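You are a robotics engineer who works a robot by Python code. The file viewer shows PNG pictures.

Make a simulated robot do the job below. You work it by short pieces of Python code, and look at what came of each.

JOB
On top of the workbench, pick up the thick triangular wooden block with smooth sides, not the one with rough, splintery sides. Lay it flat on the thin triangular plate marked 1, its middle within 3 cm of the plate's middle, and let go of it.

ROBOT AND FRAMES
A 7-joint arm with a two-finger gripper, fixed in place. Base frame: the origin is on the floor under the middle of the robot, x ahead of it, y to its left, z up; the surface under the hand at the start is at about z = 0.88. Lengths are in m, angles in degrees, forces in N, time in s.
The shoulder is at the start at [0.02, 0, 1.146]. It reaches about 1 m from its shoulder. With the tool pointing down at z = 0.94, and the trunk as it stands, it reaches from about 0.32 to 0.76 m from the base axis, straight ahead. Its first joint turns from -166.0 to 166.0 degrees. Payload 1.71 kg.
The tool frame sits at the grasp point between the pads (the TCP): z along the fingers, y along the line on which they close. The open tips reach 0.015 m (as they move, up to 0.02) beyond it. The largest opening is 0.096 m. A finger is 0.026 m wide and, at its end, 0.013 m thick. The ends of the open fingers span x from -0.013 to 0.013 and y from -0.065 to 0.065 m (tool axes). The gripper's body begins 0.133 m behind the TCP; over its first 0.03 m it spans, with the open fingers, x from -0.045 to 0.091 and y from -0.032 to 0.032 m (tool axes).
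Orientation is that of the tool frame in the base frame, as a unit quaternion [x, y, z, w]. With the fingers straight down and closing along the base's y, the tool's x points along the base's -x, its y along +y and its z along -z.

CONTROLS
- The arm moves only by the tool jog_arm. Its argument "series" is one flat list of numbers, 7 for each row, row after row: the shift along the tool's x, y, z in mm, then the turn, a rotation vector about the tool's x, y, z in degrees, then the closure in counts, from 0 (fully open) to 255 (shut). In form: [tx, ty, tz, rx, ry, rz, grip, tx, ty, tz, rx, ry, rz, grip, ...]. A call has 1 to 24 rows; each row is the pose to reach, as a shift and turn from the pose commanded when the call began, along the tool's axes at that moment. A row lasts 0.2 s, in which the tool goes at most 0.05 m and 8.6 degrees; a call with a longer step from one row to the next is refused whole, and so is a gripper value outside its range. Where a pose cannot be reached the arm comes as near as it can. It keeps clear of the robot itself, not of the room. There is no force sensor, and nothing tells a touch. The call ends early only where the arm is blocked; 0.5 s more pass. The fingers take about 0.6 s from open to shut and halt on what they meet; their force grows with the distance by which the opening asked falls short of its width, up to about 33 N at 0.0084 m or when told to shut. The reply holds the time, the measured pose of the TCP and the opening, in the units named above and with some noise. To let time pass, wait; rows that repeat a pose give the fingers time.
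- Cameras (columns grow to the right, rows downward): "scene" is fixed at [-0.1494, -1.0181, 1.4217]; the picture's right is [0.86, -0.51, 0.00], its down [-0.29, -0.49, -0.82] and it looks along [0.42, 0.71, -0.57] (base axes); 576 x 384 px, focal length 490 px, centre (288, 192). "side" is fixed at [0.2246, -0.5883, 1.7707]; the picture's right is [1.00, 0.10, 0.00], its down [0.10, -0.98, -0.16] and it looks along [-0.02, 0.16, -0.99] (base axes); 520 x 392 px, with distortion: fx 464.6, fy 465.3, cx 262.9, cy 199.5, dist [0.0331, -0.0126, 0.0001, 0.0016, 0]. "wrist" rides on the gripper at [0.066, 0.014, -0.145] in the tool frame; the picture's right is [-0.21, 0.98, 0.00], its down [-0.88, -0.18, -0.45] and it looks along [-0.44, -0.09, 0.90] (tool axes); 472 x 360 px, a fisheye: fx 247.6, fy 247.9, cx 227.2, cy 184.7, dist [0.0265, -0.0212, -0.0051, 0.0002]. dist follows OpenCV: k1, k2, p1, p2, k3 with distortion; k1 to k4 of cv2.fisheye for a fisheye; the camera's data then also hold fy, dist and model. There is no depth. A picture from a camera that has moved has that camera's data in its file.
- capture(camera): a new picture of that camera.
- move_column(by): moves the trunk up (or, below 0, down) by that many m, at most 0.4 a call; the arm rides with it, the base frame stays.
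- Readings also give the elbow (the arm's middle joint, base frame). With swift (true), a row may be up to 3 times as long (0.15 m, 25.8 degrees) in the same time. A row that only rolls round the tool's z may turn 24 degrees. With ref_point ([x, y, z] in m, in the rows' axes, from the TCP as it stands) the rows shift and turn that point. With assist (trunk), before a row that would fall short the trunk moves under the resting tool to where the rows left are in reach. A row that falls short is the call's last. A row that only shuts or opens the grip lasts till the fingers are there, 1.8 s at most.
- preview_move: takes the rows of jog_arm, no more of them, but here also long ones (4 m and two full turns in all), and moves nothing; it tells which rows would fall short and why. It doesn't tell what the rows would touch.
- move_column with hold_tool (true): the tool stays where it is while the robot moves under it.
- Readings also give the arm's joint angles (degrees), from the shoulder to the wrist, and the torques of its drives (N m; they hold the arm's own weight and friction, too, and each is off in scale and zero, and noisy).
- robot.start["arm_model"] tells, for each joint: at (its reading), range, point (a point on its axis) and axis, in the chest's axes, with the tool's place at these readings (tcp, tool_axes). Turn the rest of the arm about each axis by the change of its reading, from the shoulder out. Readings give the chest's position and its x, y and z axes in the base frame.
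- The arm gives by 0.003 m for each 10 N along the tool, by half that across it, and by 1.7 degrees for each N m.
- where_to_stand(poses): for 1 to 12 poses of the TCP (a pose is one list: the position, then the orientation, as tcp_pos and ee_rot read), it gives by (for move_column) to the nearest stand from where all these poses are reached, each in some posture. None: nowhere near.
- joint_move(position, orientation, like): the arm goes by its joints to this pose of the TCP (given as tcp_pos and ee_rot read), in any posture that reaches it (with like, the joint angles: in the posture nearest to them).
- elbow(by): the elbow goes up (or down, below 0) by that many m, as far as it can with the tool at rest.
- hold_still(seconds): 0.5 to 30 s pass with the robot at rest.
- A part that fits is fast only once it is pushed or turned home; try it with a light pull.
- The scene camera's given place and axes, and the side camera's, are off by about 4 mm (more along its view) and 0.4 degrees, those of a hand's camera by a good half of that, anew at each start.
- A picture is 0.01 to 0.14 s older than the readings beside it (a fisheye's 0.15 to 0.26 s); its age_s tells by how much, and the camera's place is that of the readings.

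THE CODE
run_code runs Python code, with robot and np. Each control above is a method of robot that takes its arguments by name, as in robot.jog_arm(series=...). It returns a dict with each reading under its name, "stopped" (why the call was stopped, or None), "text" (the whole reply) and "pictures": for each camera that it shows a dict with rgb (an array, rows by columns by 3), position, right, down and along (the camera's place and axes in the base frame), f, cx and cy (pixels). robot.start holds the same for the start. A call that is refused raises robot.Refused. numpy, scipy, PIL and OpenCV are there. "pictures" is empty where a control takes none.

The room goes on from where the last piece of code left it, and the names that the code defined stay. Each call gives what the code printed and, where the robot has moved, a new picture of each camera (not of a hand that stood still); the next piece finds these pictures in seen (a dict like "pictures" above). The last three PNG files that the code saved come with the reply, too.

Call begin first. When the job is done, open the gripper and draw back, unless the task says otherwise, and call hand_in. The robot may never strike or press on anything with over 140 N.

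Request:
begin()

```text
The code runs in /workdir/runs/start0.
time_s: 0.0
tcp_pos: [0.3664, -0.463, 1.1899]
ee_rot: [0.0, 1.0, -0.001, -0.001]
gripper_width: 0.0958
joint angles: [53.9, 28.3, -2.1, 73.0, 1.7, 78.1, -56.0]
joint torques: [0.2, -20.88, -0.47, -8.35, -0.09, 0.01, 0.01]
elbow: [0.1545, -0.1833, 1.4815]
trunk travel left (down, up): [-0.225, 0.161]
chest position: [0.0197, -0.0003, 1.1454]
chest axes: [[0.9999, 0.0001, -0.0166], [-0.0001, 1.0, 0.0], [0.0166, 0.0, 0.9999]]
at 0 s; pictures: scene, wrist, side
```

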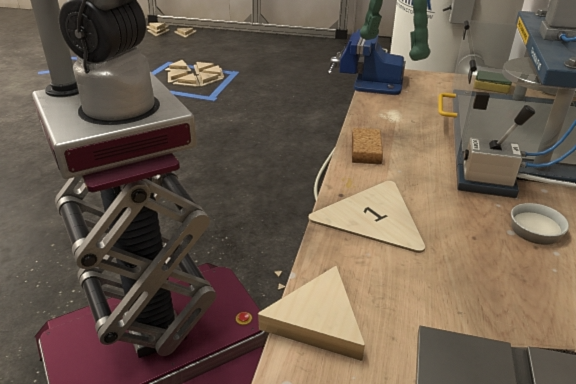

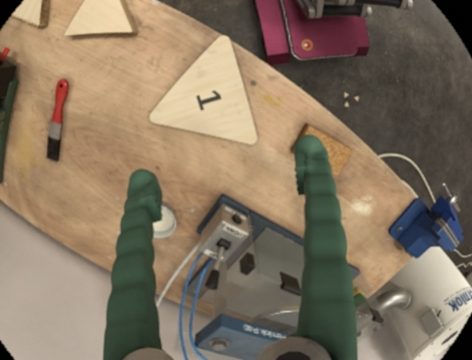

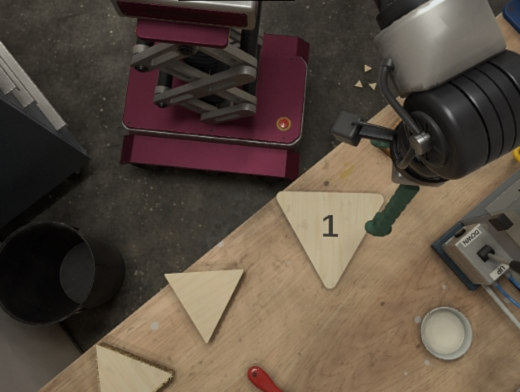

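```python
from PIL import Image
import cv2
print({k:v for k,v in robot.start.items() if k not in('pictures',)})
for k,p in robot.start['pictures'].items():
    print(k,{a:b for a,b in p.items() if a!='rgb'})
    im=Image.fromarray(p['rgb']); im.resize((im.width*3,im.height*3),Image.LANCZOS).save(f'{k}_big.png')
```

```text
{'stopped': None, 'text': 'time_s: 0.0\ntcp_pos: [0.3664, -0.463, 1.1899]\nee_rot: [0.0, 1.0, -0.001, -0.001]\ngripper_width: 0.0958\njoint angles: [53.9, 28.3, -2.1, 73.0, 1.7, 78.1, -56.0]\njoint torques: [0.2, -20.88, -0.47, -8.35, -0.09, 0.01, 0.01]\nelbow: [0.1545, -0.1833, 1.4815]\ntrunk travel left (down, up): [-0.225, 0.161]\nchest position: [0.0197, -0.0003, 1.1454]\nchest axes: [[0.9999, 0.0001, -0.0166], [-0.0001, 1.0, 0.0], [0.0166, 0.0, 0.9999]]', 'time_s': 0.0, 'tcp_pos': [0.3664, -0.463, 1.1899], 'ee_rot': [0.0, 1.0, -0.001, -0.001], 'gripper_width': 0.0958, 'joint angles': [53.9, 28.3, -2.1, 73.0, 1.7, 78.1, -56.0], 'joint torques': [0.2, -20.88, -0.47, -8.35, -0.09, 0.01, 0.01], 'elbow': [0.1545, -0.1833, 1.4815], 'trunk travel left (down, up)': [-0.225, 0.161], 'chest position': [0.0197, -0.0003, 1.1454], 'chest axes': [[0.9999, 0.0001, -0.0166], [-0.0001, 1.0, 0.0], [0.0166, 0.0, 0.9999]], 'arm_model': {'at': [53.86, 28.34, -2.09, 72.99, 1.72, 78.13, -56.03], 'range': [[-164.0, 164.0], [-84.0, 118.0], [-147.0, 147.0], [2.0, 147.0], [-164.0, 164.0], [-115.0, 115.0], [-172.0, 172.0]], 'point': [[0.0038, 0.0, -0.1689], [0.001, 0.0, 0.0005], [0.0331, -0.0463, 0.1073], [0.127, -0.1825, 0.3386], [0.1909, -0.276, 0.3563], [0.3178, -0.4623, 0.3134], [0.32, -0.4624, 0.2434]], 'axis': [[0.0166, 0.0, -0.9999], [0.8074, 0.5898, 0.0134], [0.2654, -0.3834, 0.8846], [0.8261, 0.5635, -0.0037], [0.553, -0.8119, -0.187], [0.829, 0.5587, 0.0258], [0.032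, -0.0013, -0.9995]], 'slides': [False, False, False, False, False, False, False], 'tcp': [0.326, -0.4627, 0.0565], 'tool_axes': [[-0.9995, 0.0002, -0.032], [0.0002, 1.0, -0.0013], [0.032, -0.0013, -0.9995]]}}
scene {'position': array([-0.1494, -1.0181,  1.4217]), 'right': array([ 0.8588, -0.5124,  0.    ]), 'down': array([-0.2923, -0.4899, -0.8213]), 'along': array([ 0.4208,  0.7053, -0.5705]), 'f': 490.5, 'cx': 288.0, 'cy': 192.0, 'age_s': 0.045}
wrist {'position': array([ 0.2998, -0.4484,  1.3349]), 'right': array([ 0.2067,  0.9784, -0.0012]), 'down': array([ 0.8776, -0.1848,  0.4423]), 'along': array([ 0.4326, -0.0924, -0.8969]), 'f': 247.6, 'cx': 227.2, 'cy': 184.7, 'fy': 247.9, 'dist': array([ 0.0265, -0.0212, -0.0051,  0.0002]), 'model': 'fisheye', 'age_s': 0.194}
side {'position': array([ 0.2246, -0.5883,  1.7707]), 'right': array([0.9953, 0.097 , 0.    ]), 'down': array([ 0.0958, -0.983 , -0.1569]), 'along': array([-0.0152,  0.1562, -0.9876]), 'f': 464.6, 'cx': 262.9, 'cy': 199.5, 'fy': 465.3, 'dist': array([ 0.0331, -0.0126,  0.0001,  0.0016,  0.    ]), 'model': 'radial', 'age_s': 0.048}
at 0 s; pictures: scene_big.png, wrist_big.png, side_big.png
```

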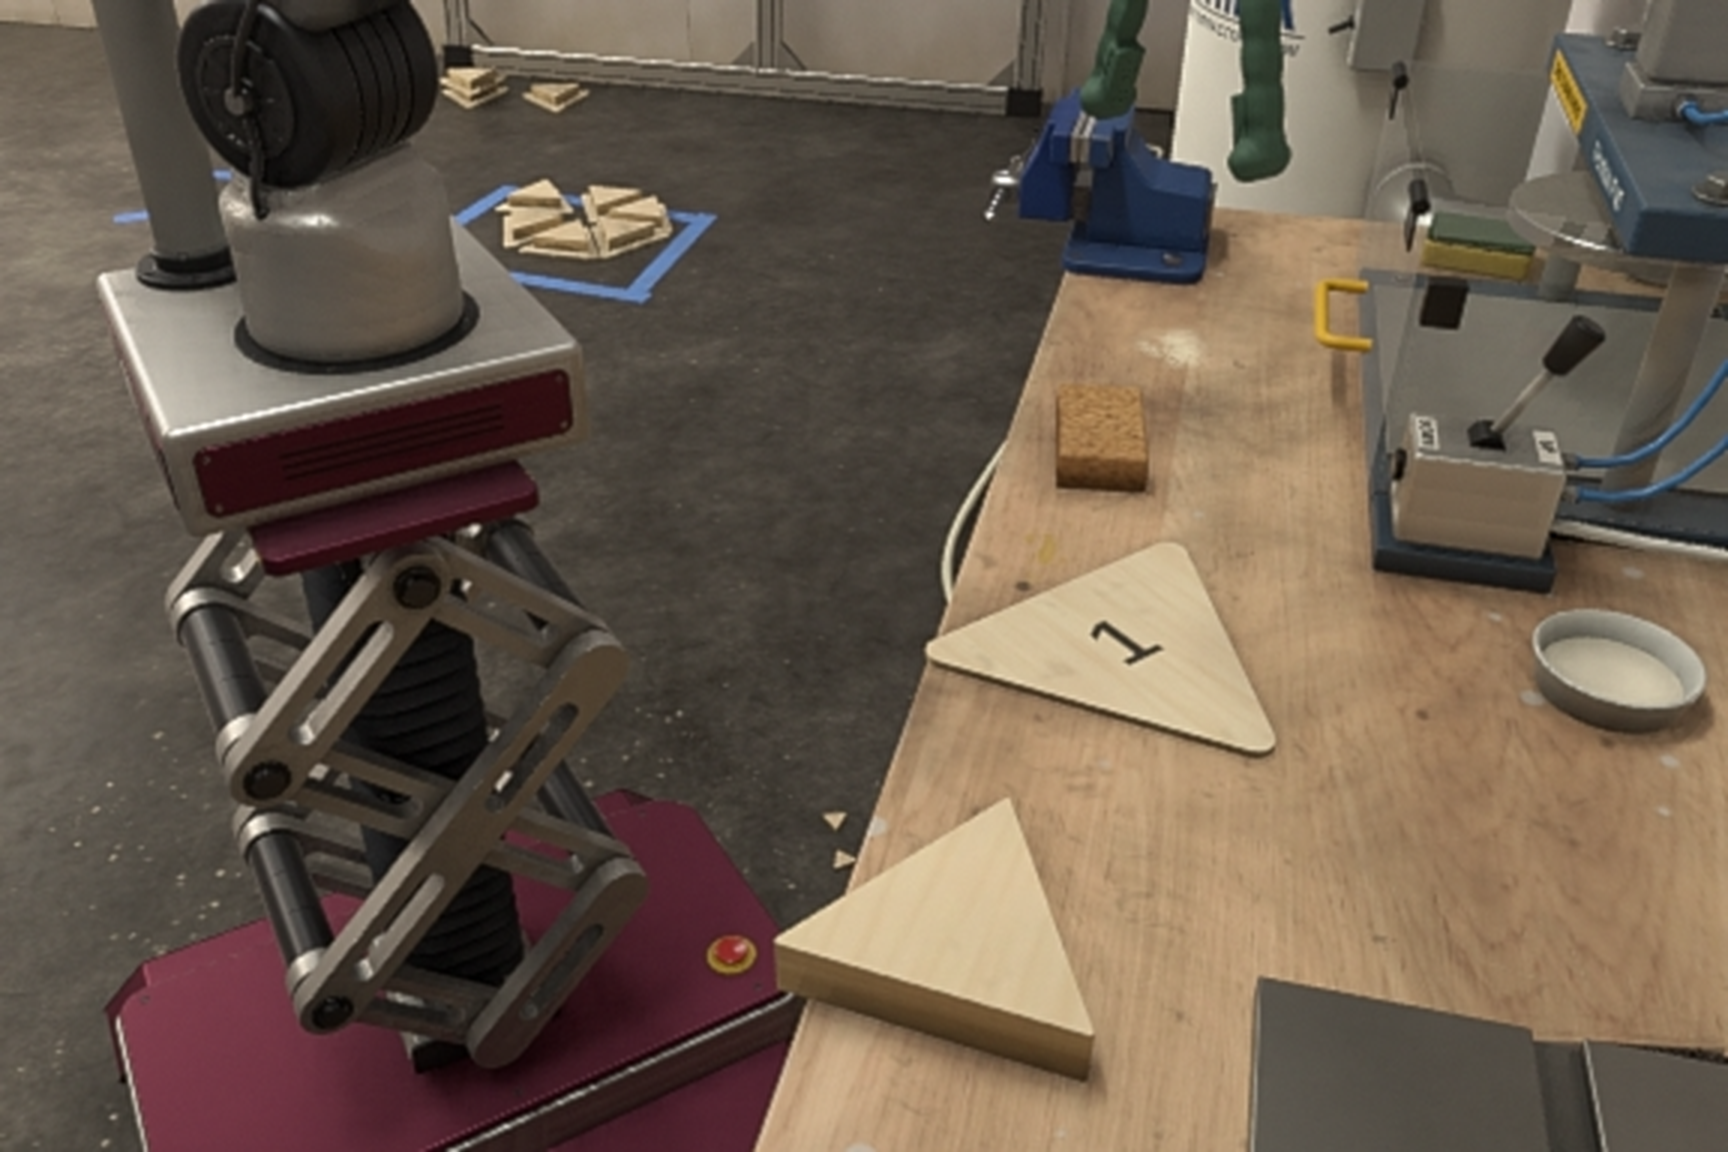

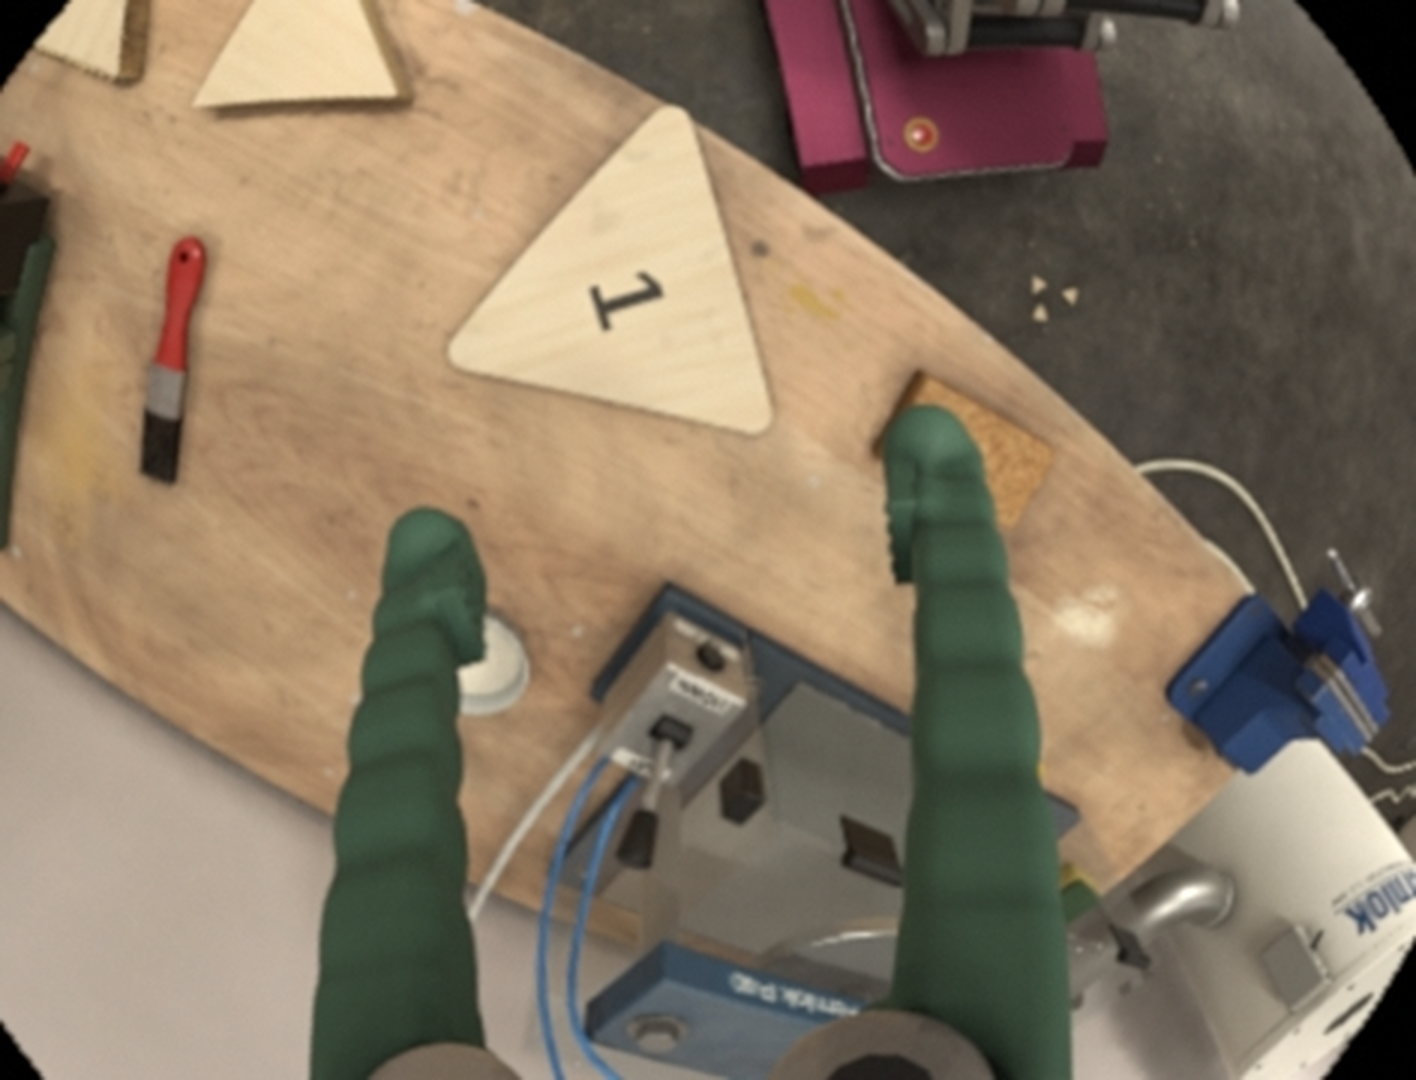

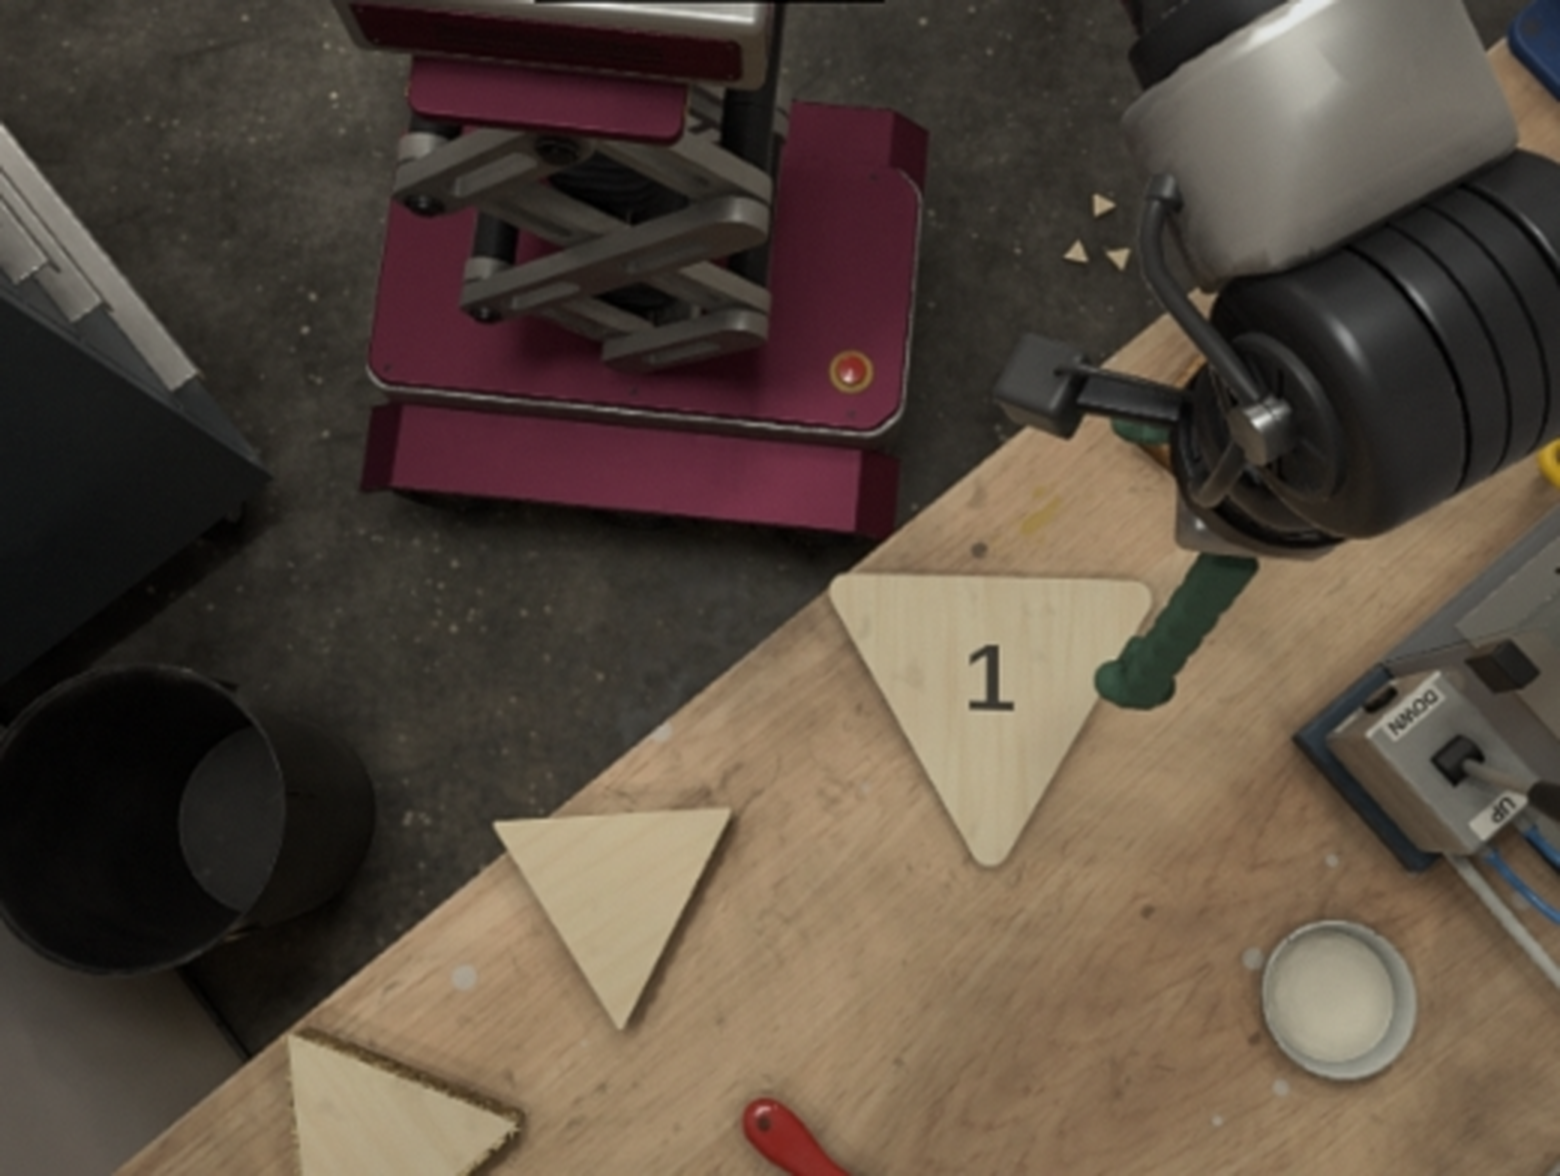

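```python
from scipy.spatial.transform import Rotation as Rot
def ray(p,u,v):
    f=p['f'];fy=p.get('fy',f)
    K=np.array([[f,0,p['cx']],[0,fy,p['cy']],[0,0,1.]])
    pt=np.array([[[u,v]]],float)
    if p.get('model')=='fisheye':
        x,y=cv2.fisheye.undistortPoints(pt,K,np.array(p['dist'],float))[0,0]
    elif 'dist' in p:
        x,y=cv2.undistortPoints(pt,K,np.array(p['dist'],float))[0,0]
    else:
        x,y=(u-p['cx'])/f,(v-p['cy'])/fy
    d=x*np.array(p['right'])+y*np.array(p['down'])+np.array(p['along'])
    return np.array(p['position'],float),d/np.linalg.norm(d)
def proj(p,P):
    P=np.atleast_2d(P)-p['position']
    c=np.stack([P@p['right'],P@p['down'],P@p['along']],1)
    f=p['f'];fy=p.get('fy',f)
    K=np.array([[f,0,p['cx']],[0,fy,p['cy']],[0,0,1.]])
    if p.get('model')=='fisheye':
        r=np.hypot(c[:,0],c[:,1]);th=np.arctan2(r,c[:,2]);k=p['dist']
        td=th*(1+k[0]*th**2+k[1]*th**4+k[2]*th**6+k[3]*th**8)
        return np.stack([f*td*c[:,0]/r+p['cx'],fy*td*c[:,1]/r+p['cy']],1)
    d=np.array(p.get('dist',np.zeros(5)),float)
    return cv2.projectPoints(c,np.zeros(3),np.zeros(3),K,d)[0][:,0]
def onz(p,u,v,z):
    o,d=ray(p,u,v);return o+d*(z-o[2])/d[2]
def tri(*obs):
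    A=np.zeros((3,3));b=np.zeros(3);rs=[ray(*o) for o in obs]
    for o,d in rs:
        M=np.eye(3)-np.outer(d,d);A+=M;b+=M@o
    P=np.linalg.solve(A,b)
    return P,[round(float(np.linalg.norm((np.eye(3)-np.outer(d,d))@(P-o))),4) for o,d in rs]
np.set_printoptions(precision=4,suppress=True)
S=robot.start['pictures'];sc,wr,sd=S['scene'],S['wrist'],S['side']
def b(p,u,v,s=3):return (p,(u+.5)/s-.5,(v+.5)/s-.5)
A=tri(b(sc,775,938),b(sd,493,822));print('A',A)
B=tri(b(sc,1008,797),b(sd,732,807),b(wr,397,97));print('B',B)
C=tri(b(sc,1093,1035),b(sd,621,1030),b(wr,192,104));print('C',C)
print(np.linalg.norm(A[0]-B[0]),np.linalg.norm(C[0]-B[0]),np.linalg.norm(A[0]-C[0]))
print('one',tri(b(sc,1127,640),b(sd,991,678),b(wr,627,297)))
print('spot',tri(b(sc,1023,585),b(sd,979,549),b(wr,760,248)))
print('spot',tri(b(sc,1422,714),b(sd,1148,912),b(wr,473,503)))
for uv in [(1060,280),(950,600),(850,885),(757,1150)]:print('edge sc',onz(*b(sc,*uv),.88))
for uv in [(1165,318),(870,552),(560,808),(120,1170)]:print('edge sd',onz(*b(sd,*uv),.88))
for uv in [(830,582),(1152,590),(990,867)]:print('plate',onz(*b(sd,*uv),.886))
print(onz(*b(sc,1087,1079),.88),onz(*b(sc,778,985),.88))
```

```text
A (array([ 0.0461, -0.6072,  0.9089]), [0.002, 0.002])
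B (array([ 0.1898, -0.5872,  0.9111]), [0.0018, 0.0042, 0.0028])
C (array([ 0.1365, -0.7232,  0.9115]), [0.0023, 0.004, 0.0025])
0.1450202692528704 0.1460996462764264 0.14704794733395518
one (array([ 0.3441, -0.4905,  0.8863]), [0.0042, 0.0043, 0.0024])
spot (array([ 0.3306, -0.4063,  0.8806]), [0.0025, 0.0037, 0.0022])
spot (array([ 0.4526, -0.625 ,  0.8786]), [0.0024, 0.0036, 0.0017])
edge sc [ 0.6451 -0.0327  0.88  ]
edge sc [ 0.2832 -0.3977  0.88  ]
edge sc [ 0.1066 -0.5745  0.88  ]
edge sc [-0.001  -0.6822  0.88  ]
edge sd [ 0.4409 -0.2347  0.88  ]
edge sd [ 0.2598 -0.4113  0.88  ]
edge sd [ 0.0794 -0.594   0.88  ]
edge sd [-0.1573 -0.8323  0.88  ]
plate [ 0.2357 -0.4345  0.886 ]
plate [ 0.4416 -0.4197  0.886 ]
plate [ 0.3513 -0.6038  0.886 ]
[ 0.1376 -0.7246  0.88  ] [ 0.0467 -0.6111  0.88  ]
at 0 s; pictures: none, as the robot has not moved
```

```python
last=dict(robot.start)
grip=0
def Rdown(yaw):  # yaw=0: start orientation
    return Rot.from_euler('z',yaw,degrees=True)*Rot.from_quat([0,1,0,0])
cmdP=np.array(robot.start['tcp_pos']);cmdR=Rot.from_quat(robot.start['ee_rot'])
def rows_to(P,R,g,step=0.03,astep=6,P0=None,R0=None,hold=0):
    P0=cmdP if P0 is None else P0;R0=cmdR if R0 is None else R0
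    d=R0.inv().apply(np.array(P)-P0);rv=(R0.inv()*R).as_rotvec(degrees=True)
    n=max(1,int(np.ceil(max(np.linalg.norm(d)/step,np.linalg.norm(rv)/astep))))
    rows=[list(d*1000*i/n)+list(rv*i/n)+[g] for i in range(1,n+1)]
    rows+= [rows[-1]]*hold
    return rows
def show(r):
    print('stop',r['stopped'],'t',r['time_s'],'pos',r['tcp_pos'],'rot',r['ee_rot'],'w',r['gripper_width'],'\n  q',r['joint angles'],'tau',r['joint torques'],'elbow',r['elbow'])
def go(P,R=None,g=None,step=0.03,astep=6,hold=0,**kw):
    global cmdP,cmdR,last,grip
    R=cmdR if R is None else R; g=grip if g is None else g
    rows=rows_to(P,R,g,step,astep,hold=hold)
    assert len(rows)<=24,len(rows)
    r=robot.jog_arm(series=[float(x) for row in rows for x in row],**kw)
    last=r;grip=g;show(r)
    if r['stopped']:
        print(r['text']);cmdP=np.array(r['tcp_pos']);cmdR=Rot.from_quat(r['ee_rot'])
    else: cmdP=np.array(P,float);cmdR=R
    return r
def prev(P,R):
    rows=rows_to(P,R,grip)
    print(robot.preview_move(series=[float(x) for row in rows for x in row])['text'])
def save(p,name,s=3,box=None):
    im=Image.fromarray(p['rgb'])
    if box: im=im.crop(box)
    im.resize((im.width*s,im.height*s),Image.LANCZOS).save(name)
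T=[0.10,-0.63,1.06]
prev(T,Rdown(-22.4))
r=go(T,Rdown(-22.4))
print(r['text'])
```

```text
every row is in reach
stop None t 3.5 pos [0.0979, -0.6304, 1.0602] rot [0.193, 0.981, -0.003, 0.002] w 0.0958 
  q [80.1, 43.6, -8.7, 69.1, 7.7, 67.5, -67.2] tau [-0.2, -24.15, -1.06, -8.13, -0.03, 0.01, -0.05] elbow [0.0673, -0.3013, 1.4113]
time_s: 3.5
tcp_pos: [0.0979, -0.6304, 1.0602]
ee_rot: [0.193, 0.981, -0.003, 0.002]
gripper_width: 0.0958
joint angles: [80.1, 43.6, -8.7, 69.1, 7.7, 67.5, -67.2]
joint torques: [-0.2, -24.15, -1.06, -8.13, -0.03, 0.01, -0.05]
elbow: [0.0673, -0.3013, 1.4113]
joints allow a turn about the tool's z of: [260.0, -130.0]
trunk travel left (down, up): [-0.225, 0.161]
chest position: [0.0194, -0.0004, 1.1454]
chest axes: [[0.9999, 0.0001, -0.0163], [-0.0001, 1.0, 0.0001], [0.0163, -0.0001, 0.9999]]
at 4 s; pictures: scene, wrist, side
```

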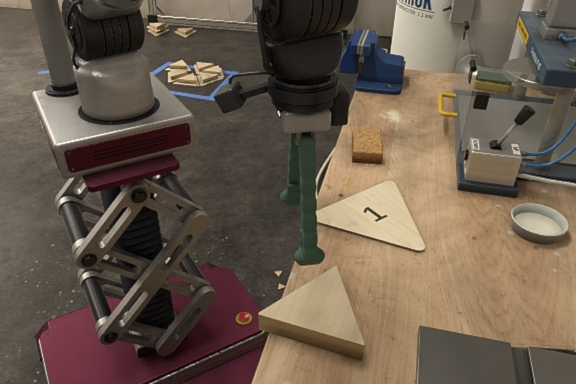

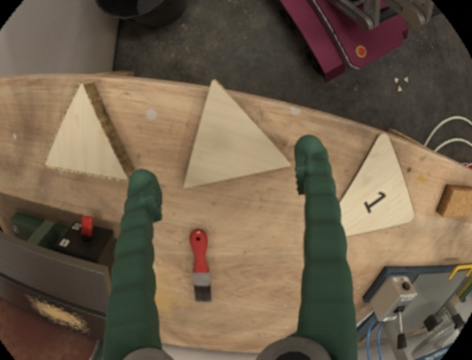

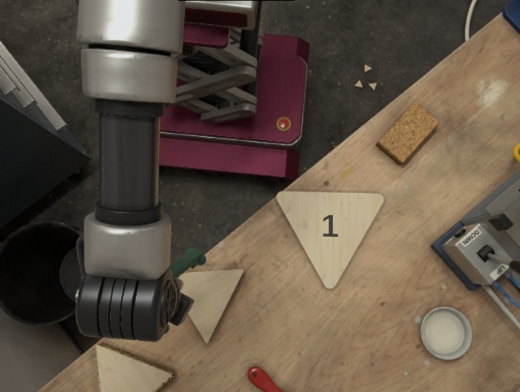

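```python
P1=dict(seen)
save(seen['wrist'],'a.png',4,(30,40,430,260))
save(seen['scene'],'b.png',6,(230,120,400,380))
print({a:b for a,b in seen['wrist'].items() if a!='rgb'})
```

```text
{'position': array([ 0.0432, -0.5905,  1.2052]), 'right': array([ 0.5608,  0.828 , -0.0013]), 'down': array([ 0.7404, -0.5008,  0.4483]), 'along': array([ 0.3705, -0.2524, -0.8939]), 'f': 247.6, 'cx': 227.2, 'cy': 184.7, 'fy': 247.9, 'dist': array([ 0.0265, -0.0212, -0.0051,  0.0002]), 'model': 'fisheye', 'age_s': 0.196}
at 4 s; pictures: a.png, b.png
```

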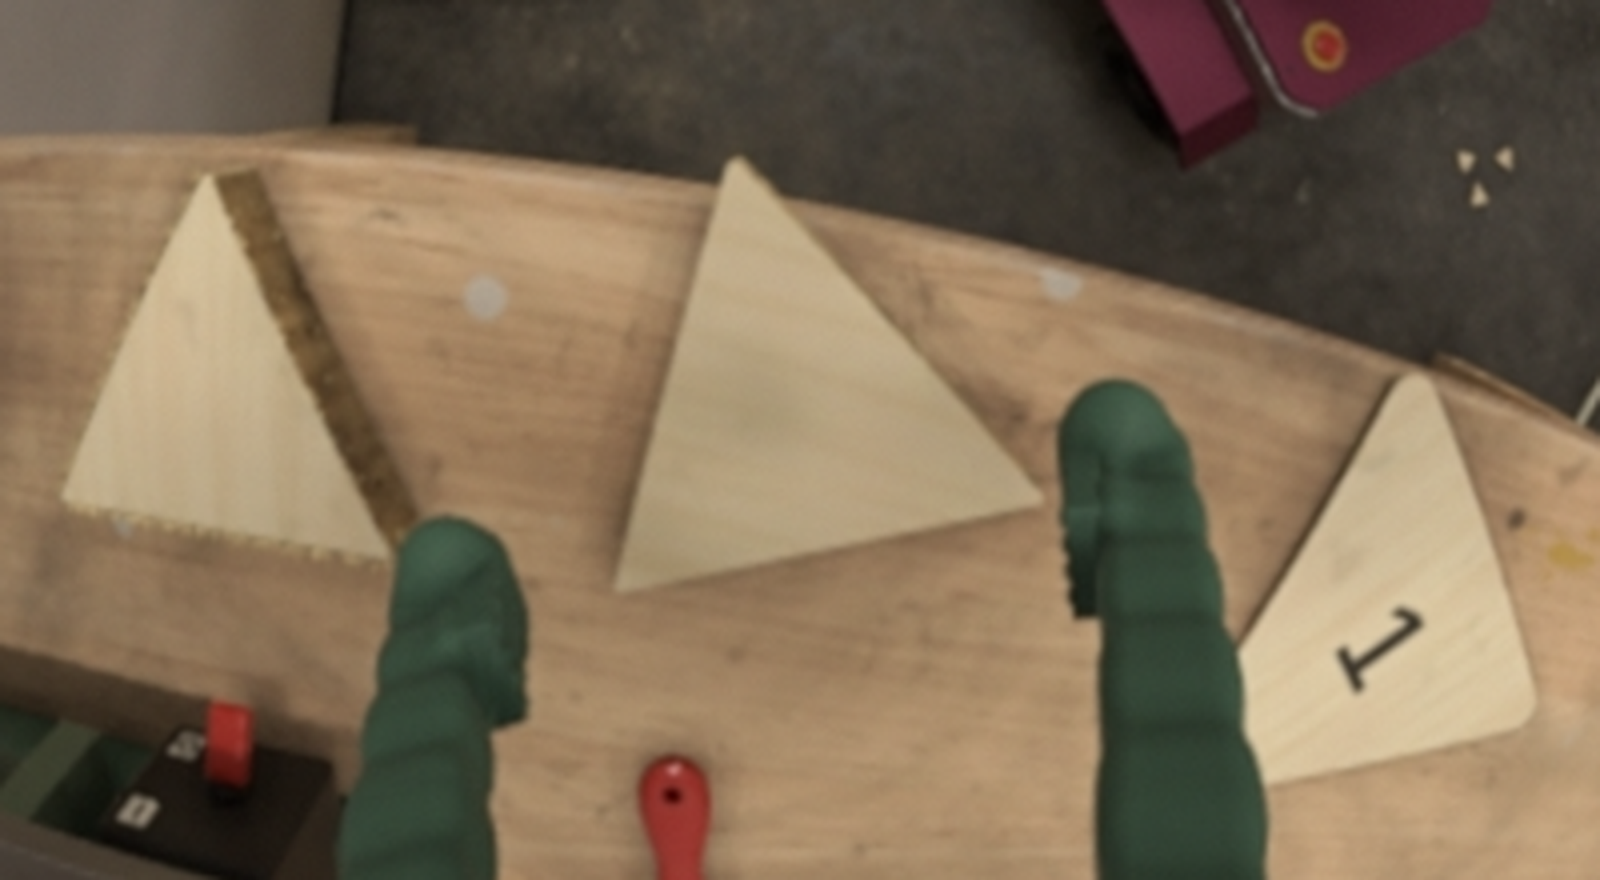

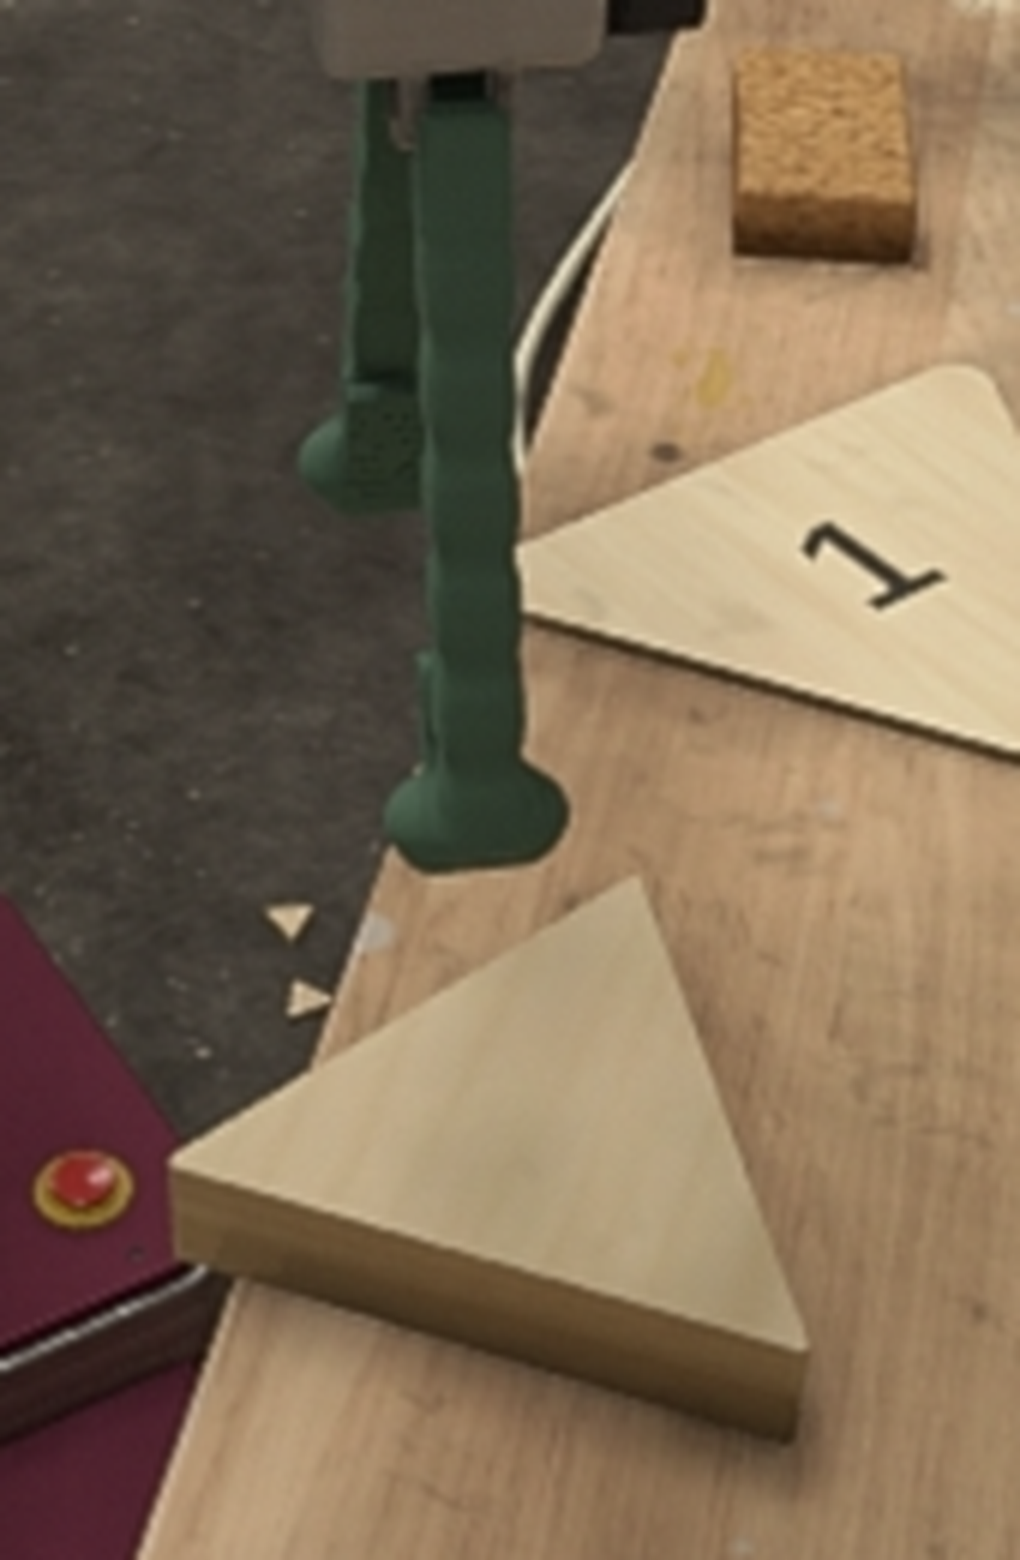

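```python
w1=P1['wrist']
def c(p,u,v,s,box):return (p,(u+.5)/s-.5+box[0],(v+.5)/s-.5+box[1])
bx=(30,40)
for z in (0.908,0.91,0.912):
    V=np.array([onz(*c(w1,u,v,4,bx),z) for u,v in [(735,153),(1047,498),(613,594)]])
    print(z,V,V.mean(0),[np.linalg.norm(V[i]-V[i-1]) for i in range(3)])
print(tri(c(w1,1047,498,4,bx),b(wr,397,97)),tri(c(w1,613,594,4,bx),b(wr,192,104)))
print('spot',tri(c(w1,1516,518,4,bx),b(wr,760,248)))
print('one',tri(c(w1,1381,645,4,bx),b(wr,627,297)))
for uv in [(500,155),(700,183),(900,225),(1200,302)]:print(onz(*c(w1,*uv,4,bx),.88))
```

```text
0.908 [[ 0.0427 -0.61    0.908 ]
 [ 0.1887 -0.5874  0.908 ]
 [ 0.1368 -0.7275  0.908 ]] [ 0.1227 -0.6416  0.908 ] [np.float64(0.1505466733404142), np.float64(0.1477472886818961), np.float64(0.14943090508516635)]
0.91 [[ 0.0427 -0.6099  0.91  ]
 [ 0.1877 -0.5874  0.91  ]
 [ 0.1362 -0.7266  0.91  ]] [ 0.1222 -0.6413  0.91  ] [np.float64(0.1495335732506402), np.float64(0.14675302698147963), np.float64(0.14842531353008448)]
0.912 [[ 0.0427 -0.6097  0.912 ]
 [ 0.1867 -0.5874  0.912 ]
 [ 0.1355 -0.7257  0.912 ]] [ 0.1216 -0.6409  0.912 ] [np.float64(0.14852047316086622), np.float64(0.1457587652810631), np.float64(0.1474197219750027)]
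(array([ 0.1889, -0.589 ,  0.9093]), [0.0018, 0.0018]) (array([ 0.1355, -0.7257,  0.9121]), [0.0001, 0.0001])
spot (array([ 0.3291, -0.4073,  0.8792]), [0.0008, 0.0008])
one (array([ 0.3418, -0.4912,  0.8853]), [0.0007, 0.0007])
[-0.0029 -0.6739  0.88  ]
[ 0.0442 -0.6266  0.88  ]
[ 0.0916 -0.5809  0.88  ]
[ 0.1683 -0.5047  0.88  ]
at 4 s; pictures: none, as the robot has not moved
```

```python
G=np.array([0.1222,-0.6411]);yaw=-21.6
ax=np.array([np.cos(np.radians(yaw)),np.sin(np.radians(yaw))])
T=G-0.024*ax
r=go([T[0],T[1],0.935],Rdown(yaw),step=0.02,hold=2)
w=robot.capture(camera='wrist')['pictures']['wrist'];w2=w
save(w,'a.png',4,(80,40,400,280))
```

```text
stop None t 5.5 pos [0.0979, -0.6303, 0.9338] rot [0.188, 0.982, 0.0, 0.0] w 0.0958 
  q [80.6, 51.9, -7.3, 75.2, 8.4, 53.4, -68.4] tau [-0.32, -26.29, -1.26, -6.96, 0.05, -0.08, 0.04] elbow [0.0701, -0.3383, 1.3645]
at 5 s; pictures: scene, wrist, side, a.png
```

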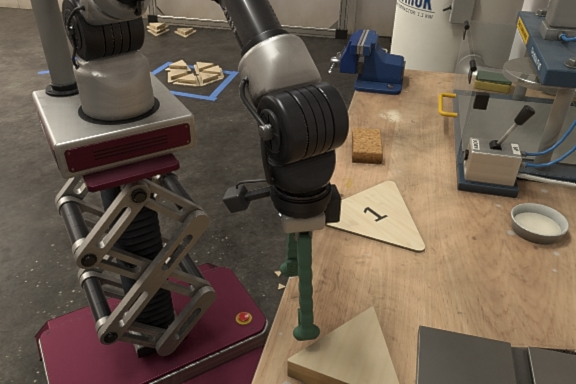

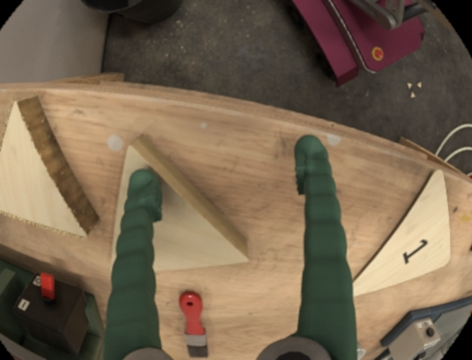

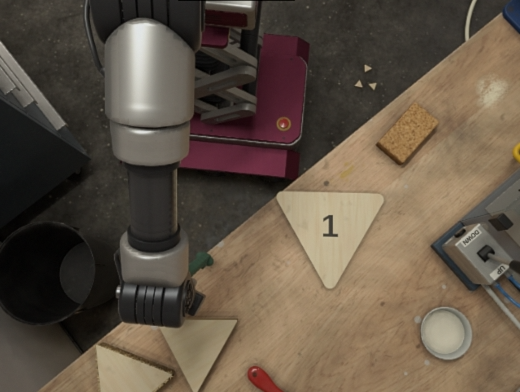

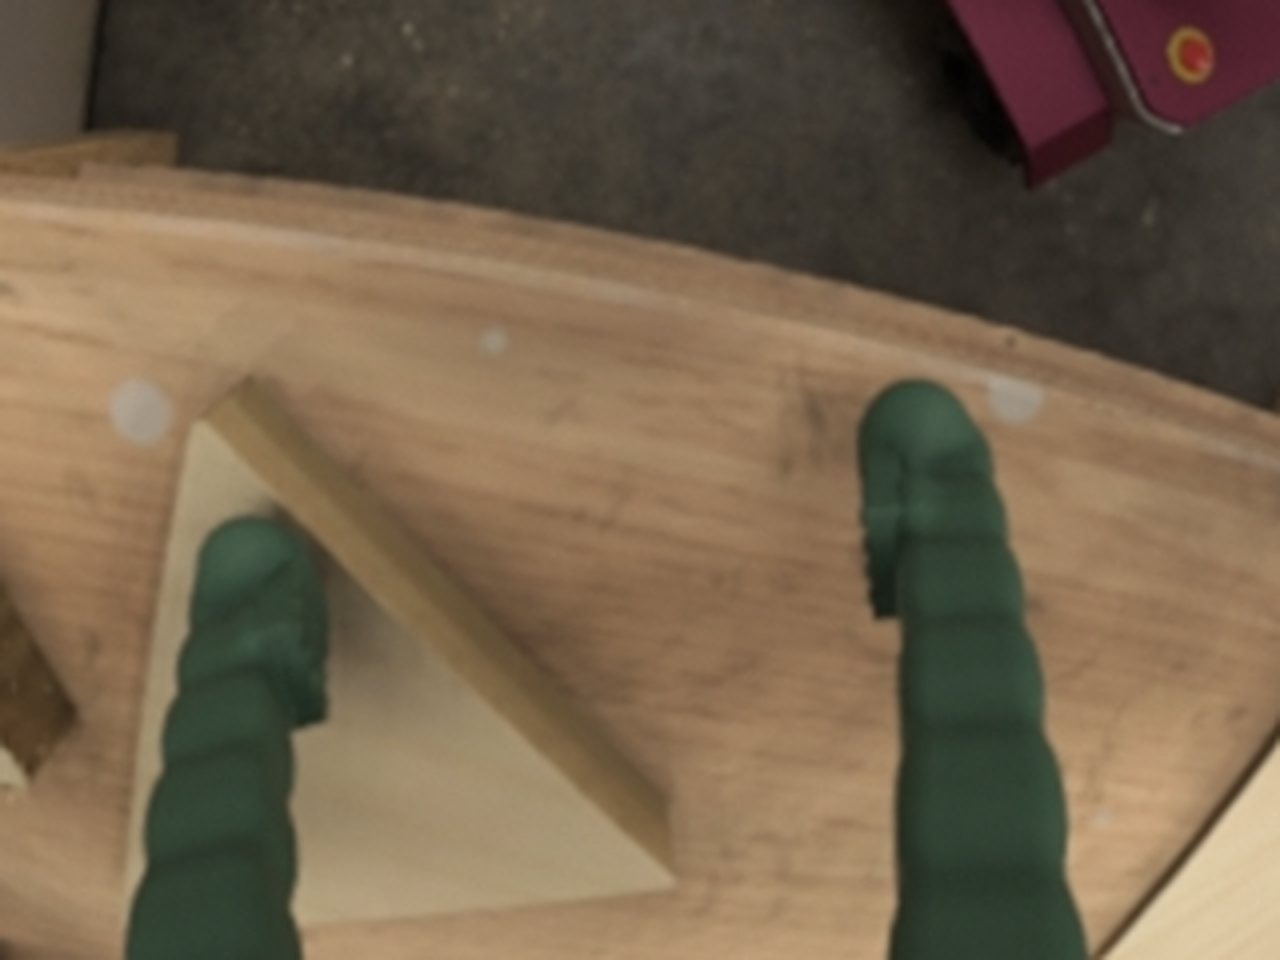

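```python
P2=dict(seen)
r=go([T[0],T[1],1.02],step=0.02,hold=2)
wa=robot.capture(camera='wrist')['pictures']['wrist']
robot.hold_still(seconds=2)
wb=robot.capture(camera='wrist')['pictures']['wrist']
print(np.abs(wa['rgb'].astype(int)-wb['rgb']).mean(), (cv2.GaussianBlur(np.abs(wa['rgb'].astype(np.float32)-wb['rgb']).mean(2),(5,5),0)>20).sum())
save(wb,'a.png',4,(30,60,430,300))
save(robot.capture(camera='side')['pictures']['side'],'b.png',5,(60,250,320,392))
```

```text
stop None t 7.0 pos [0.0988, -0.6316, 1.0202] rot [0.188, 0.982, 0.0, 0.0] w 0.0958 
  q [80.4, 46.0, -8.0, 71.5, 7.6, 62.9, -67.7] tau [0.29, -25.38, -1.35, -7.76, 0.02, 0.07, 0.03] elbow [0.0705, -0.3113, 1.3973]
7.417070778405524 243
at 9 s; pictures: scene, wrist, side, a.png, b.png
```

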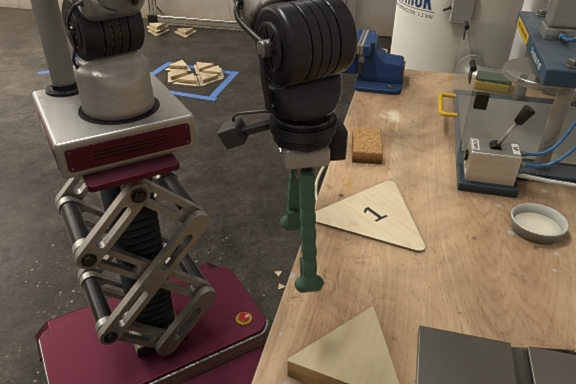

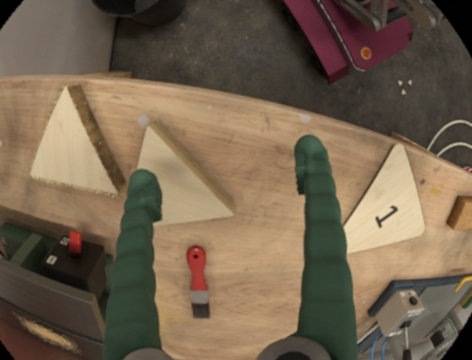

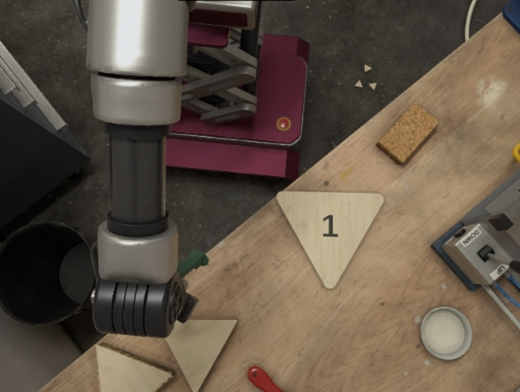

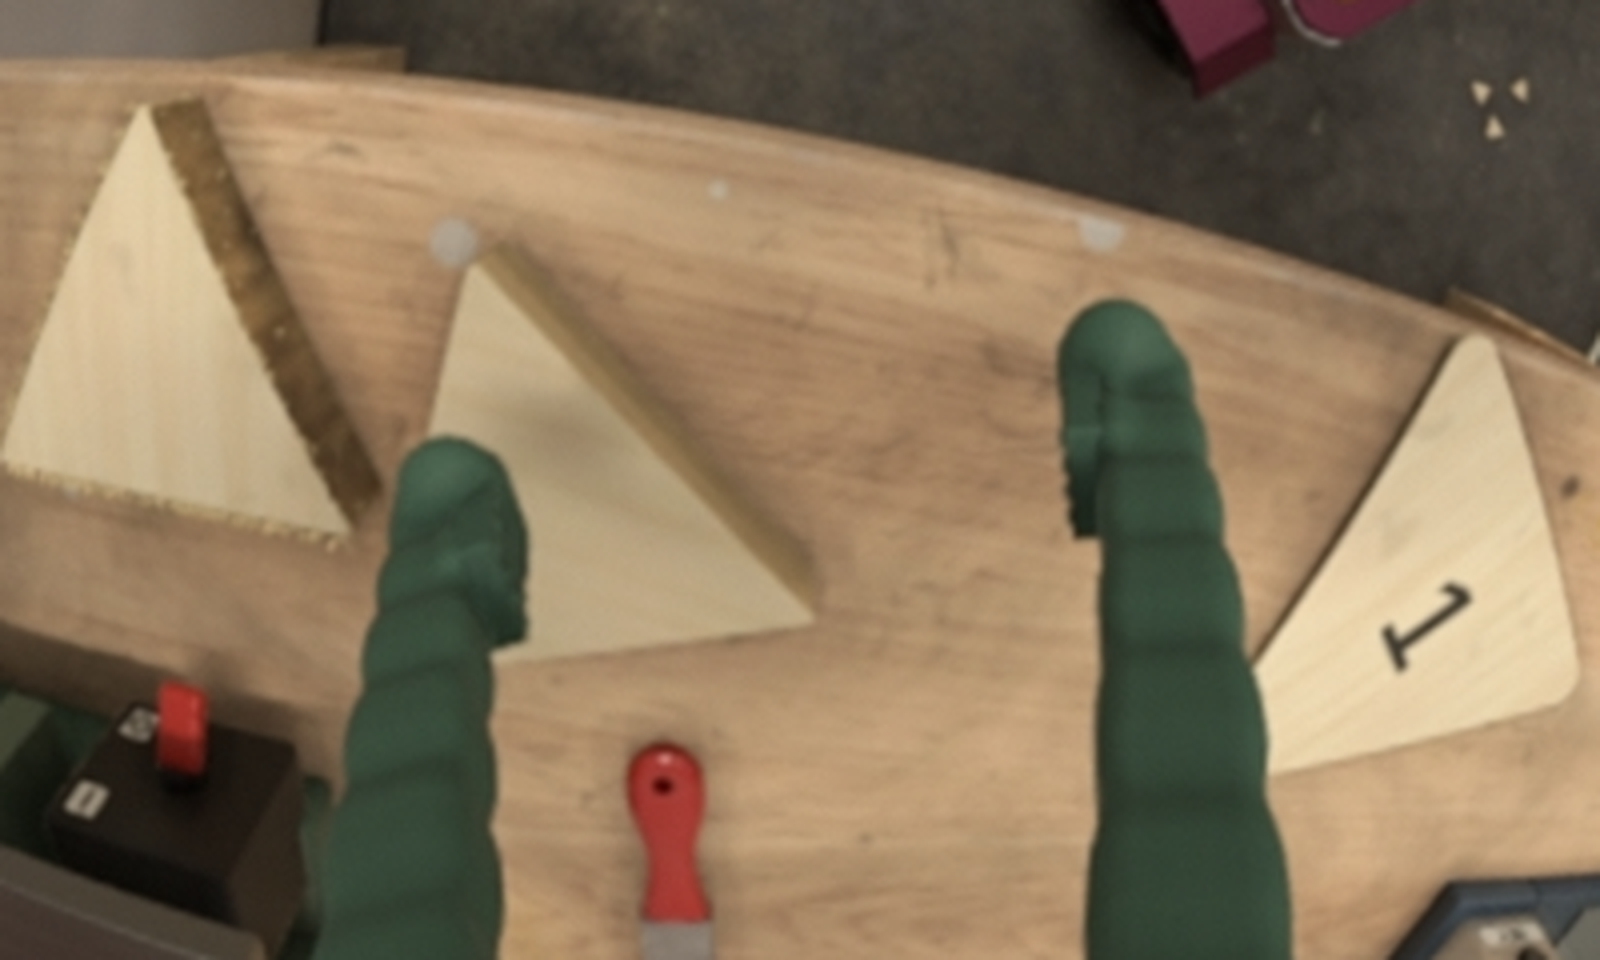

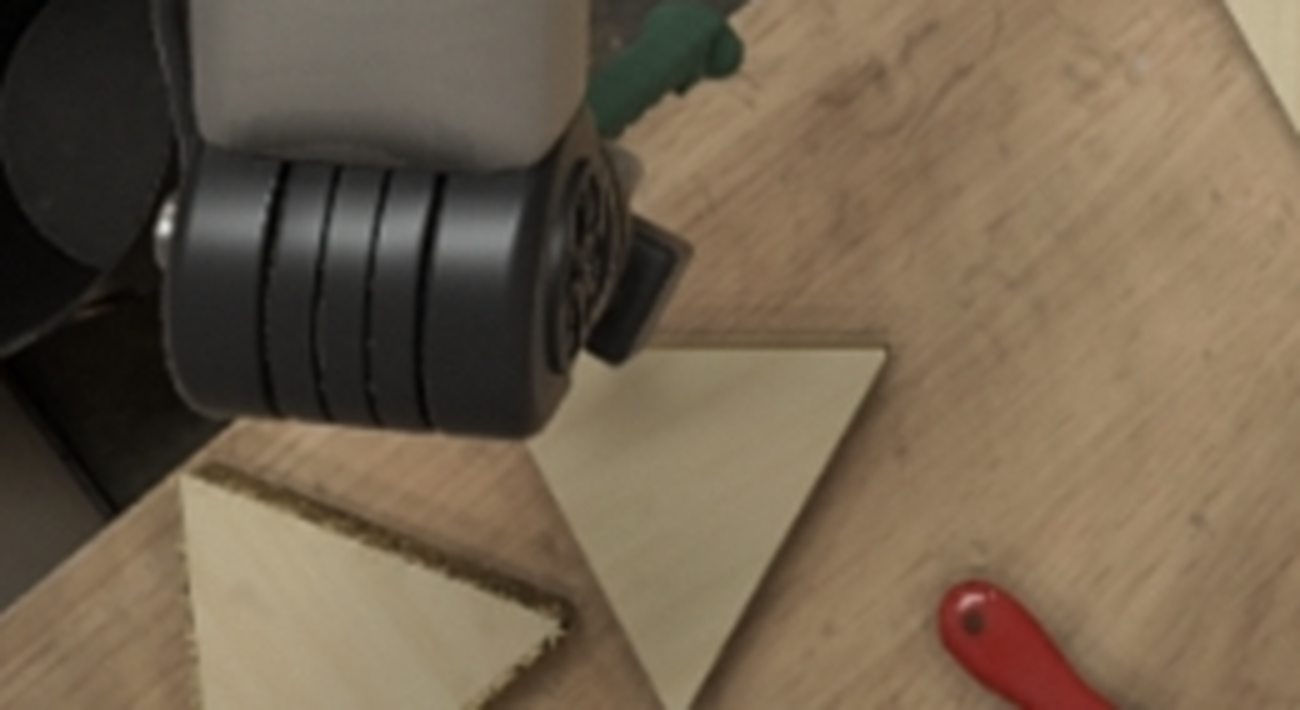

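```python
bx=(30,60)
A=onz(*c(wb,472,260,4,bx),.91);B=onz(*c(wb,815,622,4,bx),.91)
print(A,B,np.linalg.norm(A-B))
print(onz(*c(w2,198,416,4,(80,40)),.91),onz(*c(w2,678,884,4,(80,40)),.91))
print('tri',tri(c(w2,198,416,4,(80,40)),c(wb,472,260,4,bx)),tri(c(w2,678,884,4,(80,40)),c(wb,815,622,4,bx)))
Rz=lambda a:Rot.from_euler('z',a,degrees=True)
C=A+Rz(-60).apply(B-A);print(C,(A+B+C)/3)
print('rough',[onz(*c(wb,u,v,4,bx),.91) for u,v in [(143,105),(353,537),(0,462)]])
print('brush',onz(*c(wb,665,745,4,bx),.89))
print('switch',tri(c(wb,182,690,4,bx),c(w1,230,708,4,(30,40))), tri(c(wb,295,745,4,bx),c(w1,332,765,4,(30,40))))
# move to see it whole
r=go([0.12,-0.70,1.04],Rdown(-24),step=0.02,hold=2)
w3=robot.capture(camera='wrist')['pictures']['wrist']
save(w3,'a.png',4,(30,60,430,340))
```

```text
[ 0.0415 -0.695   0.91  ] [ 0.1876 -0.6804  0.91  ] 0.1468613503459091
[ 0.0427 -0.6824  0.91  ] [ 0.1892 -0.6673  0.91  ]
tri (array([ 0.042 , -0.7345,  0.8108]), [0.0013, 0.0013]) (array([ 0.19  , -0.6746,  0.908 ]), [0.0064, 0.0064])
[ 0.1272 -0.8142  0.91  ] [ 0.1188 -0.7299  0.91  ]
rough [array([-0.0589, -0.7482,  0.91  ]), array([ 0.0838, -0.7845,  0.91  ]), array([-0.02  , -0.8902,  0.91  ])]
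brush [ 0.2143 -0.7619  0.89  ]
switch (array([ 0.0844, -0.8718,  0.9307]), [0.0009, 0.0009]) (array([ 0.1342, -0.8823,  0.9007]), [0.0006, 0.0006])
stop None t 10.3 pos [0.118, -0.6991, 1.04] rot [0.206, 0.979, 0.001, 0.001] w 0.0958 
  q [81.1, 59.4, -8.1, 40.6, 8.1, 80.4, -62.8] tau [-0.17, -28.02, -1.28, -7.64, 0.07, -0.07, -0.01] elbow [0.0706, -0.3603, 1.3186]
at 10 s; pictures: scene, wrist, side, a.png
```

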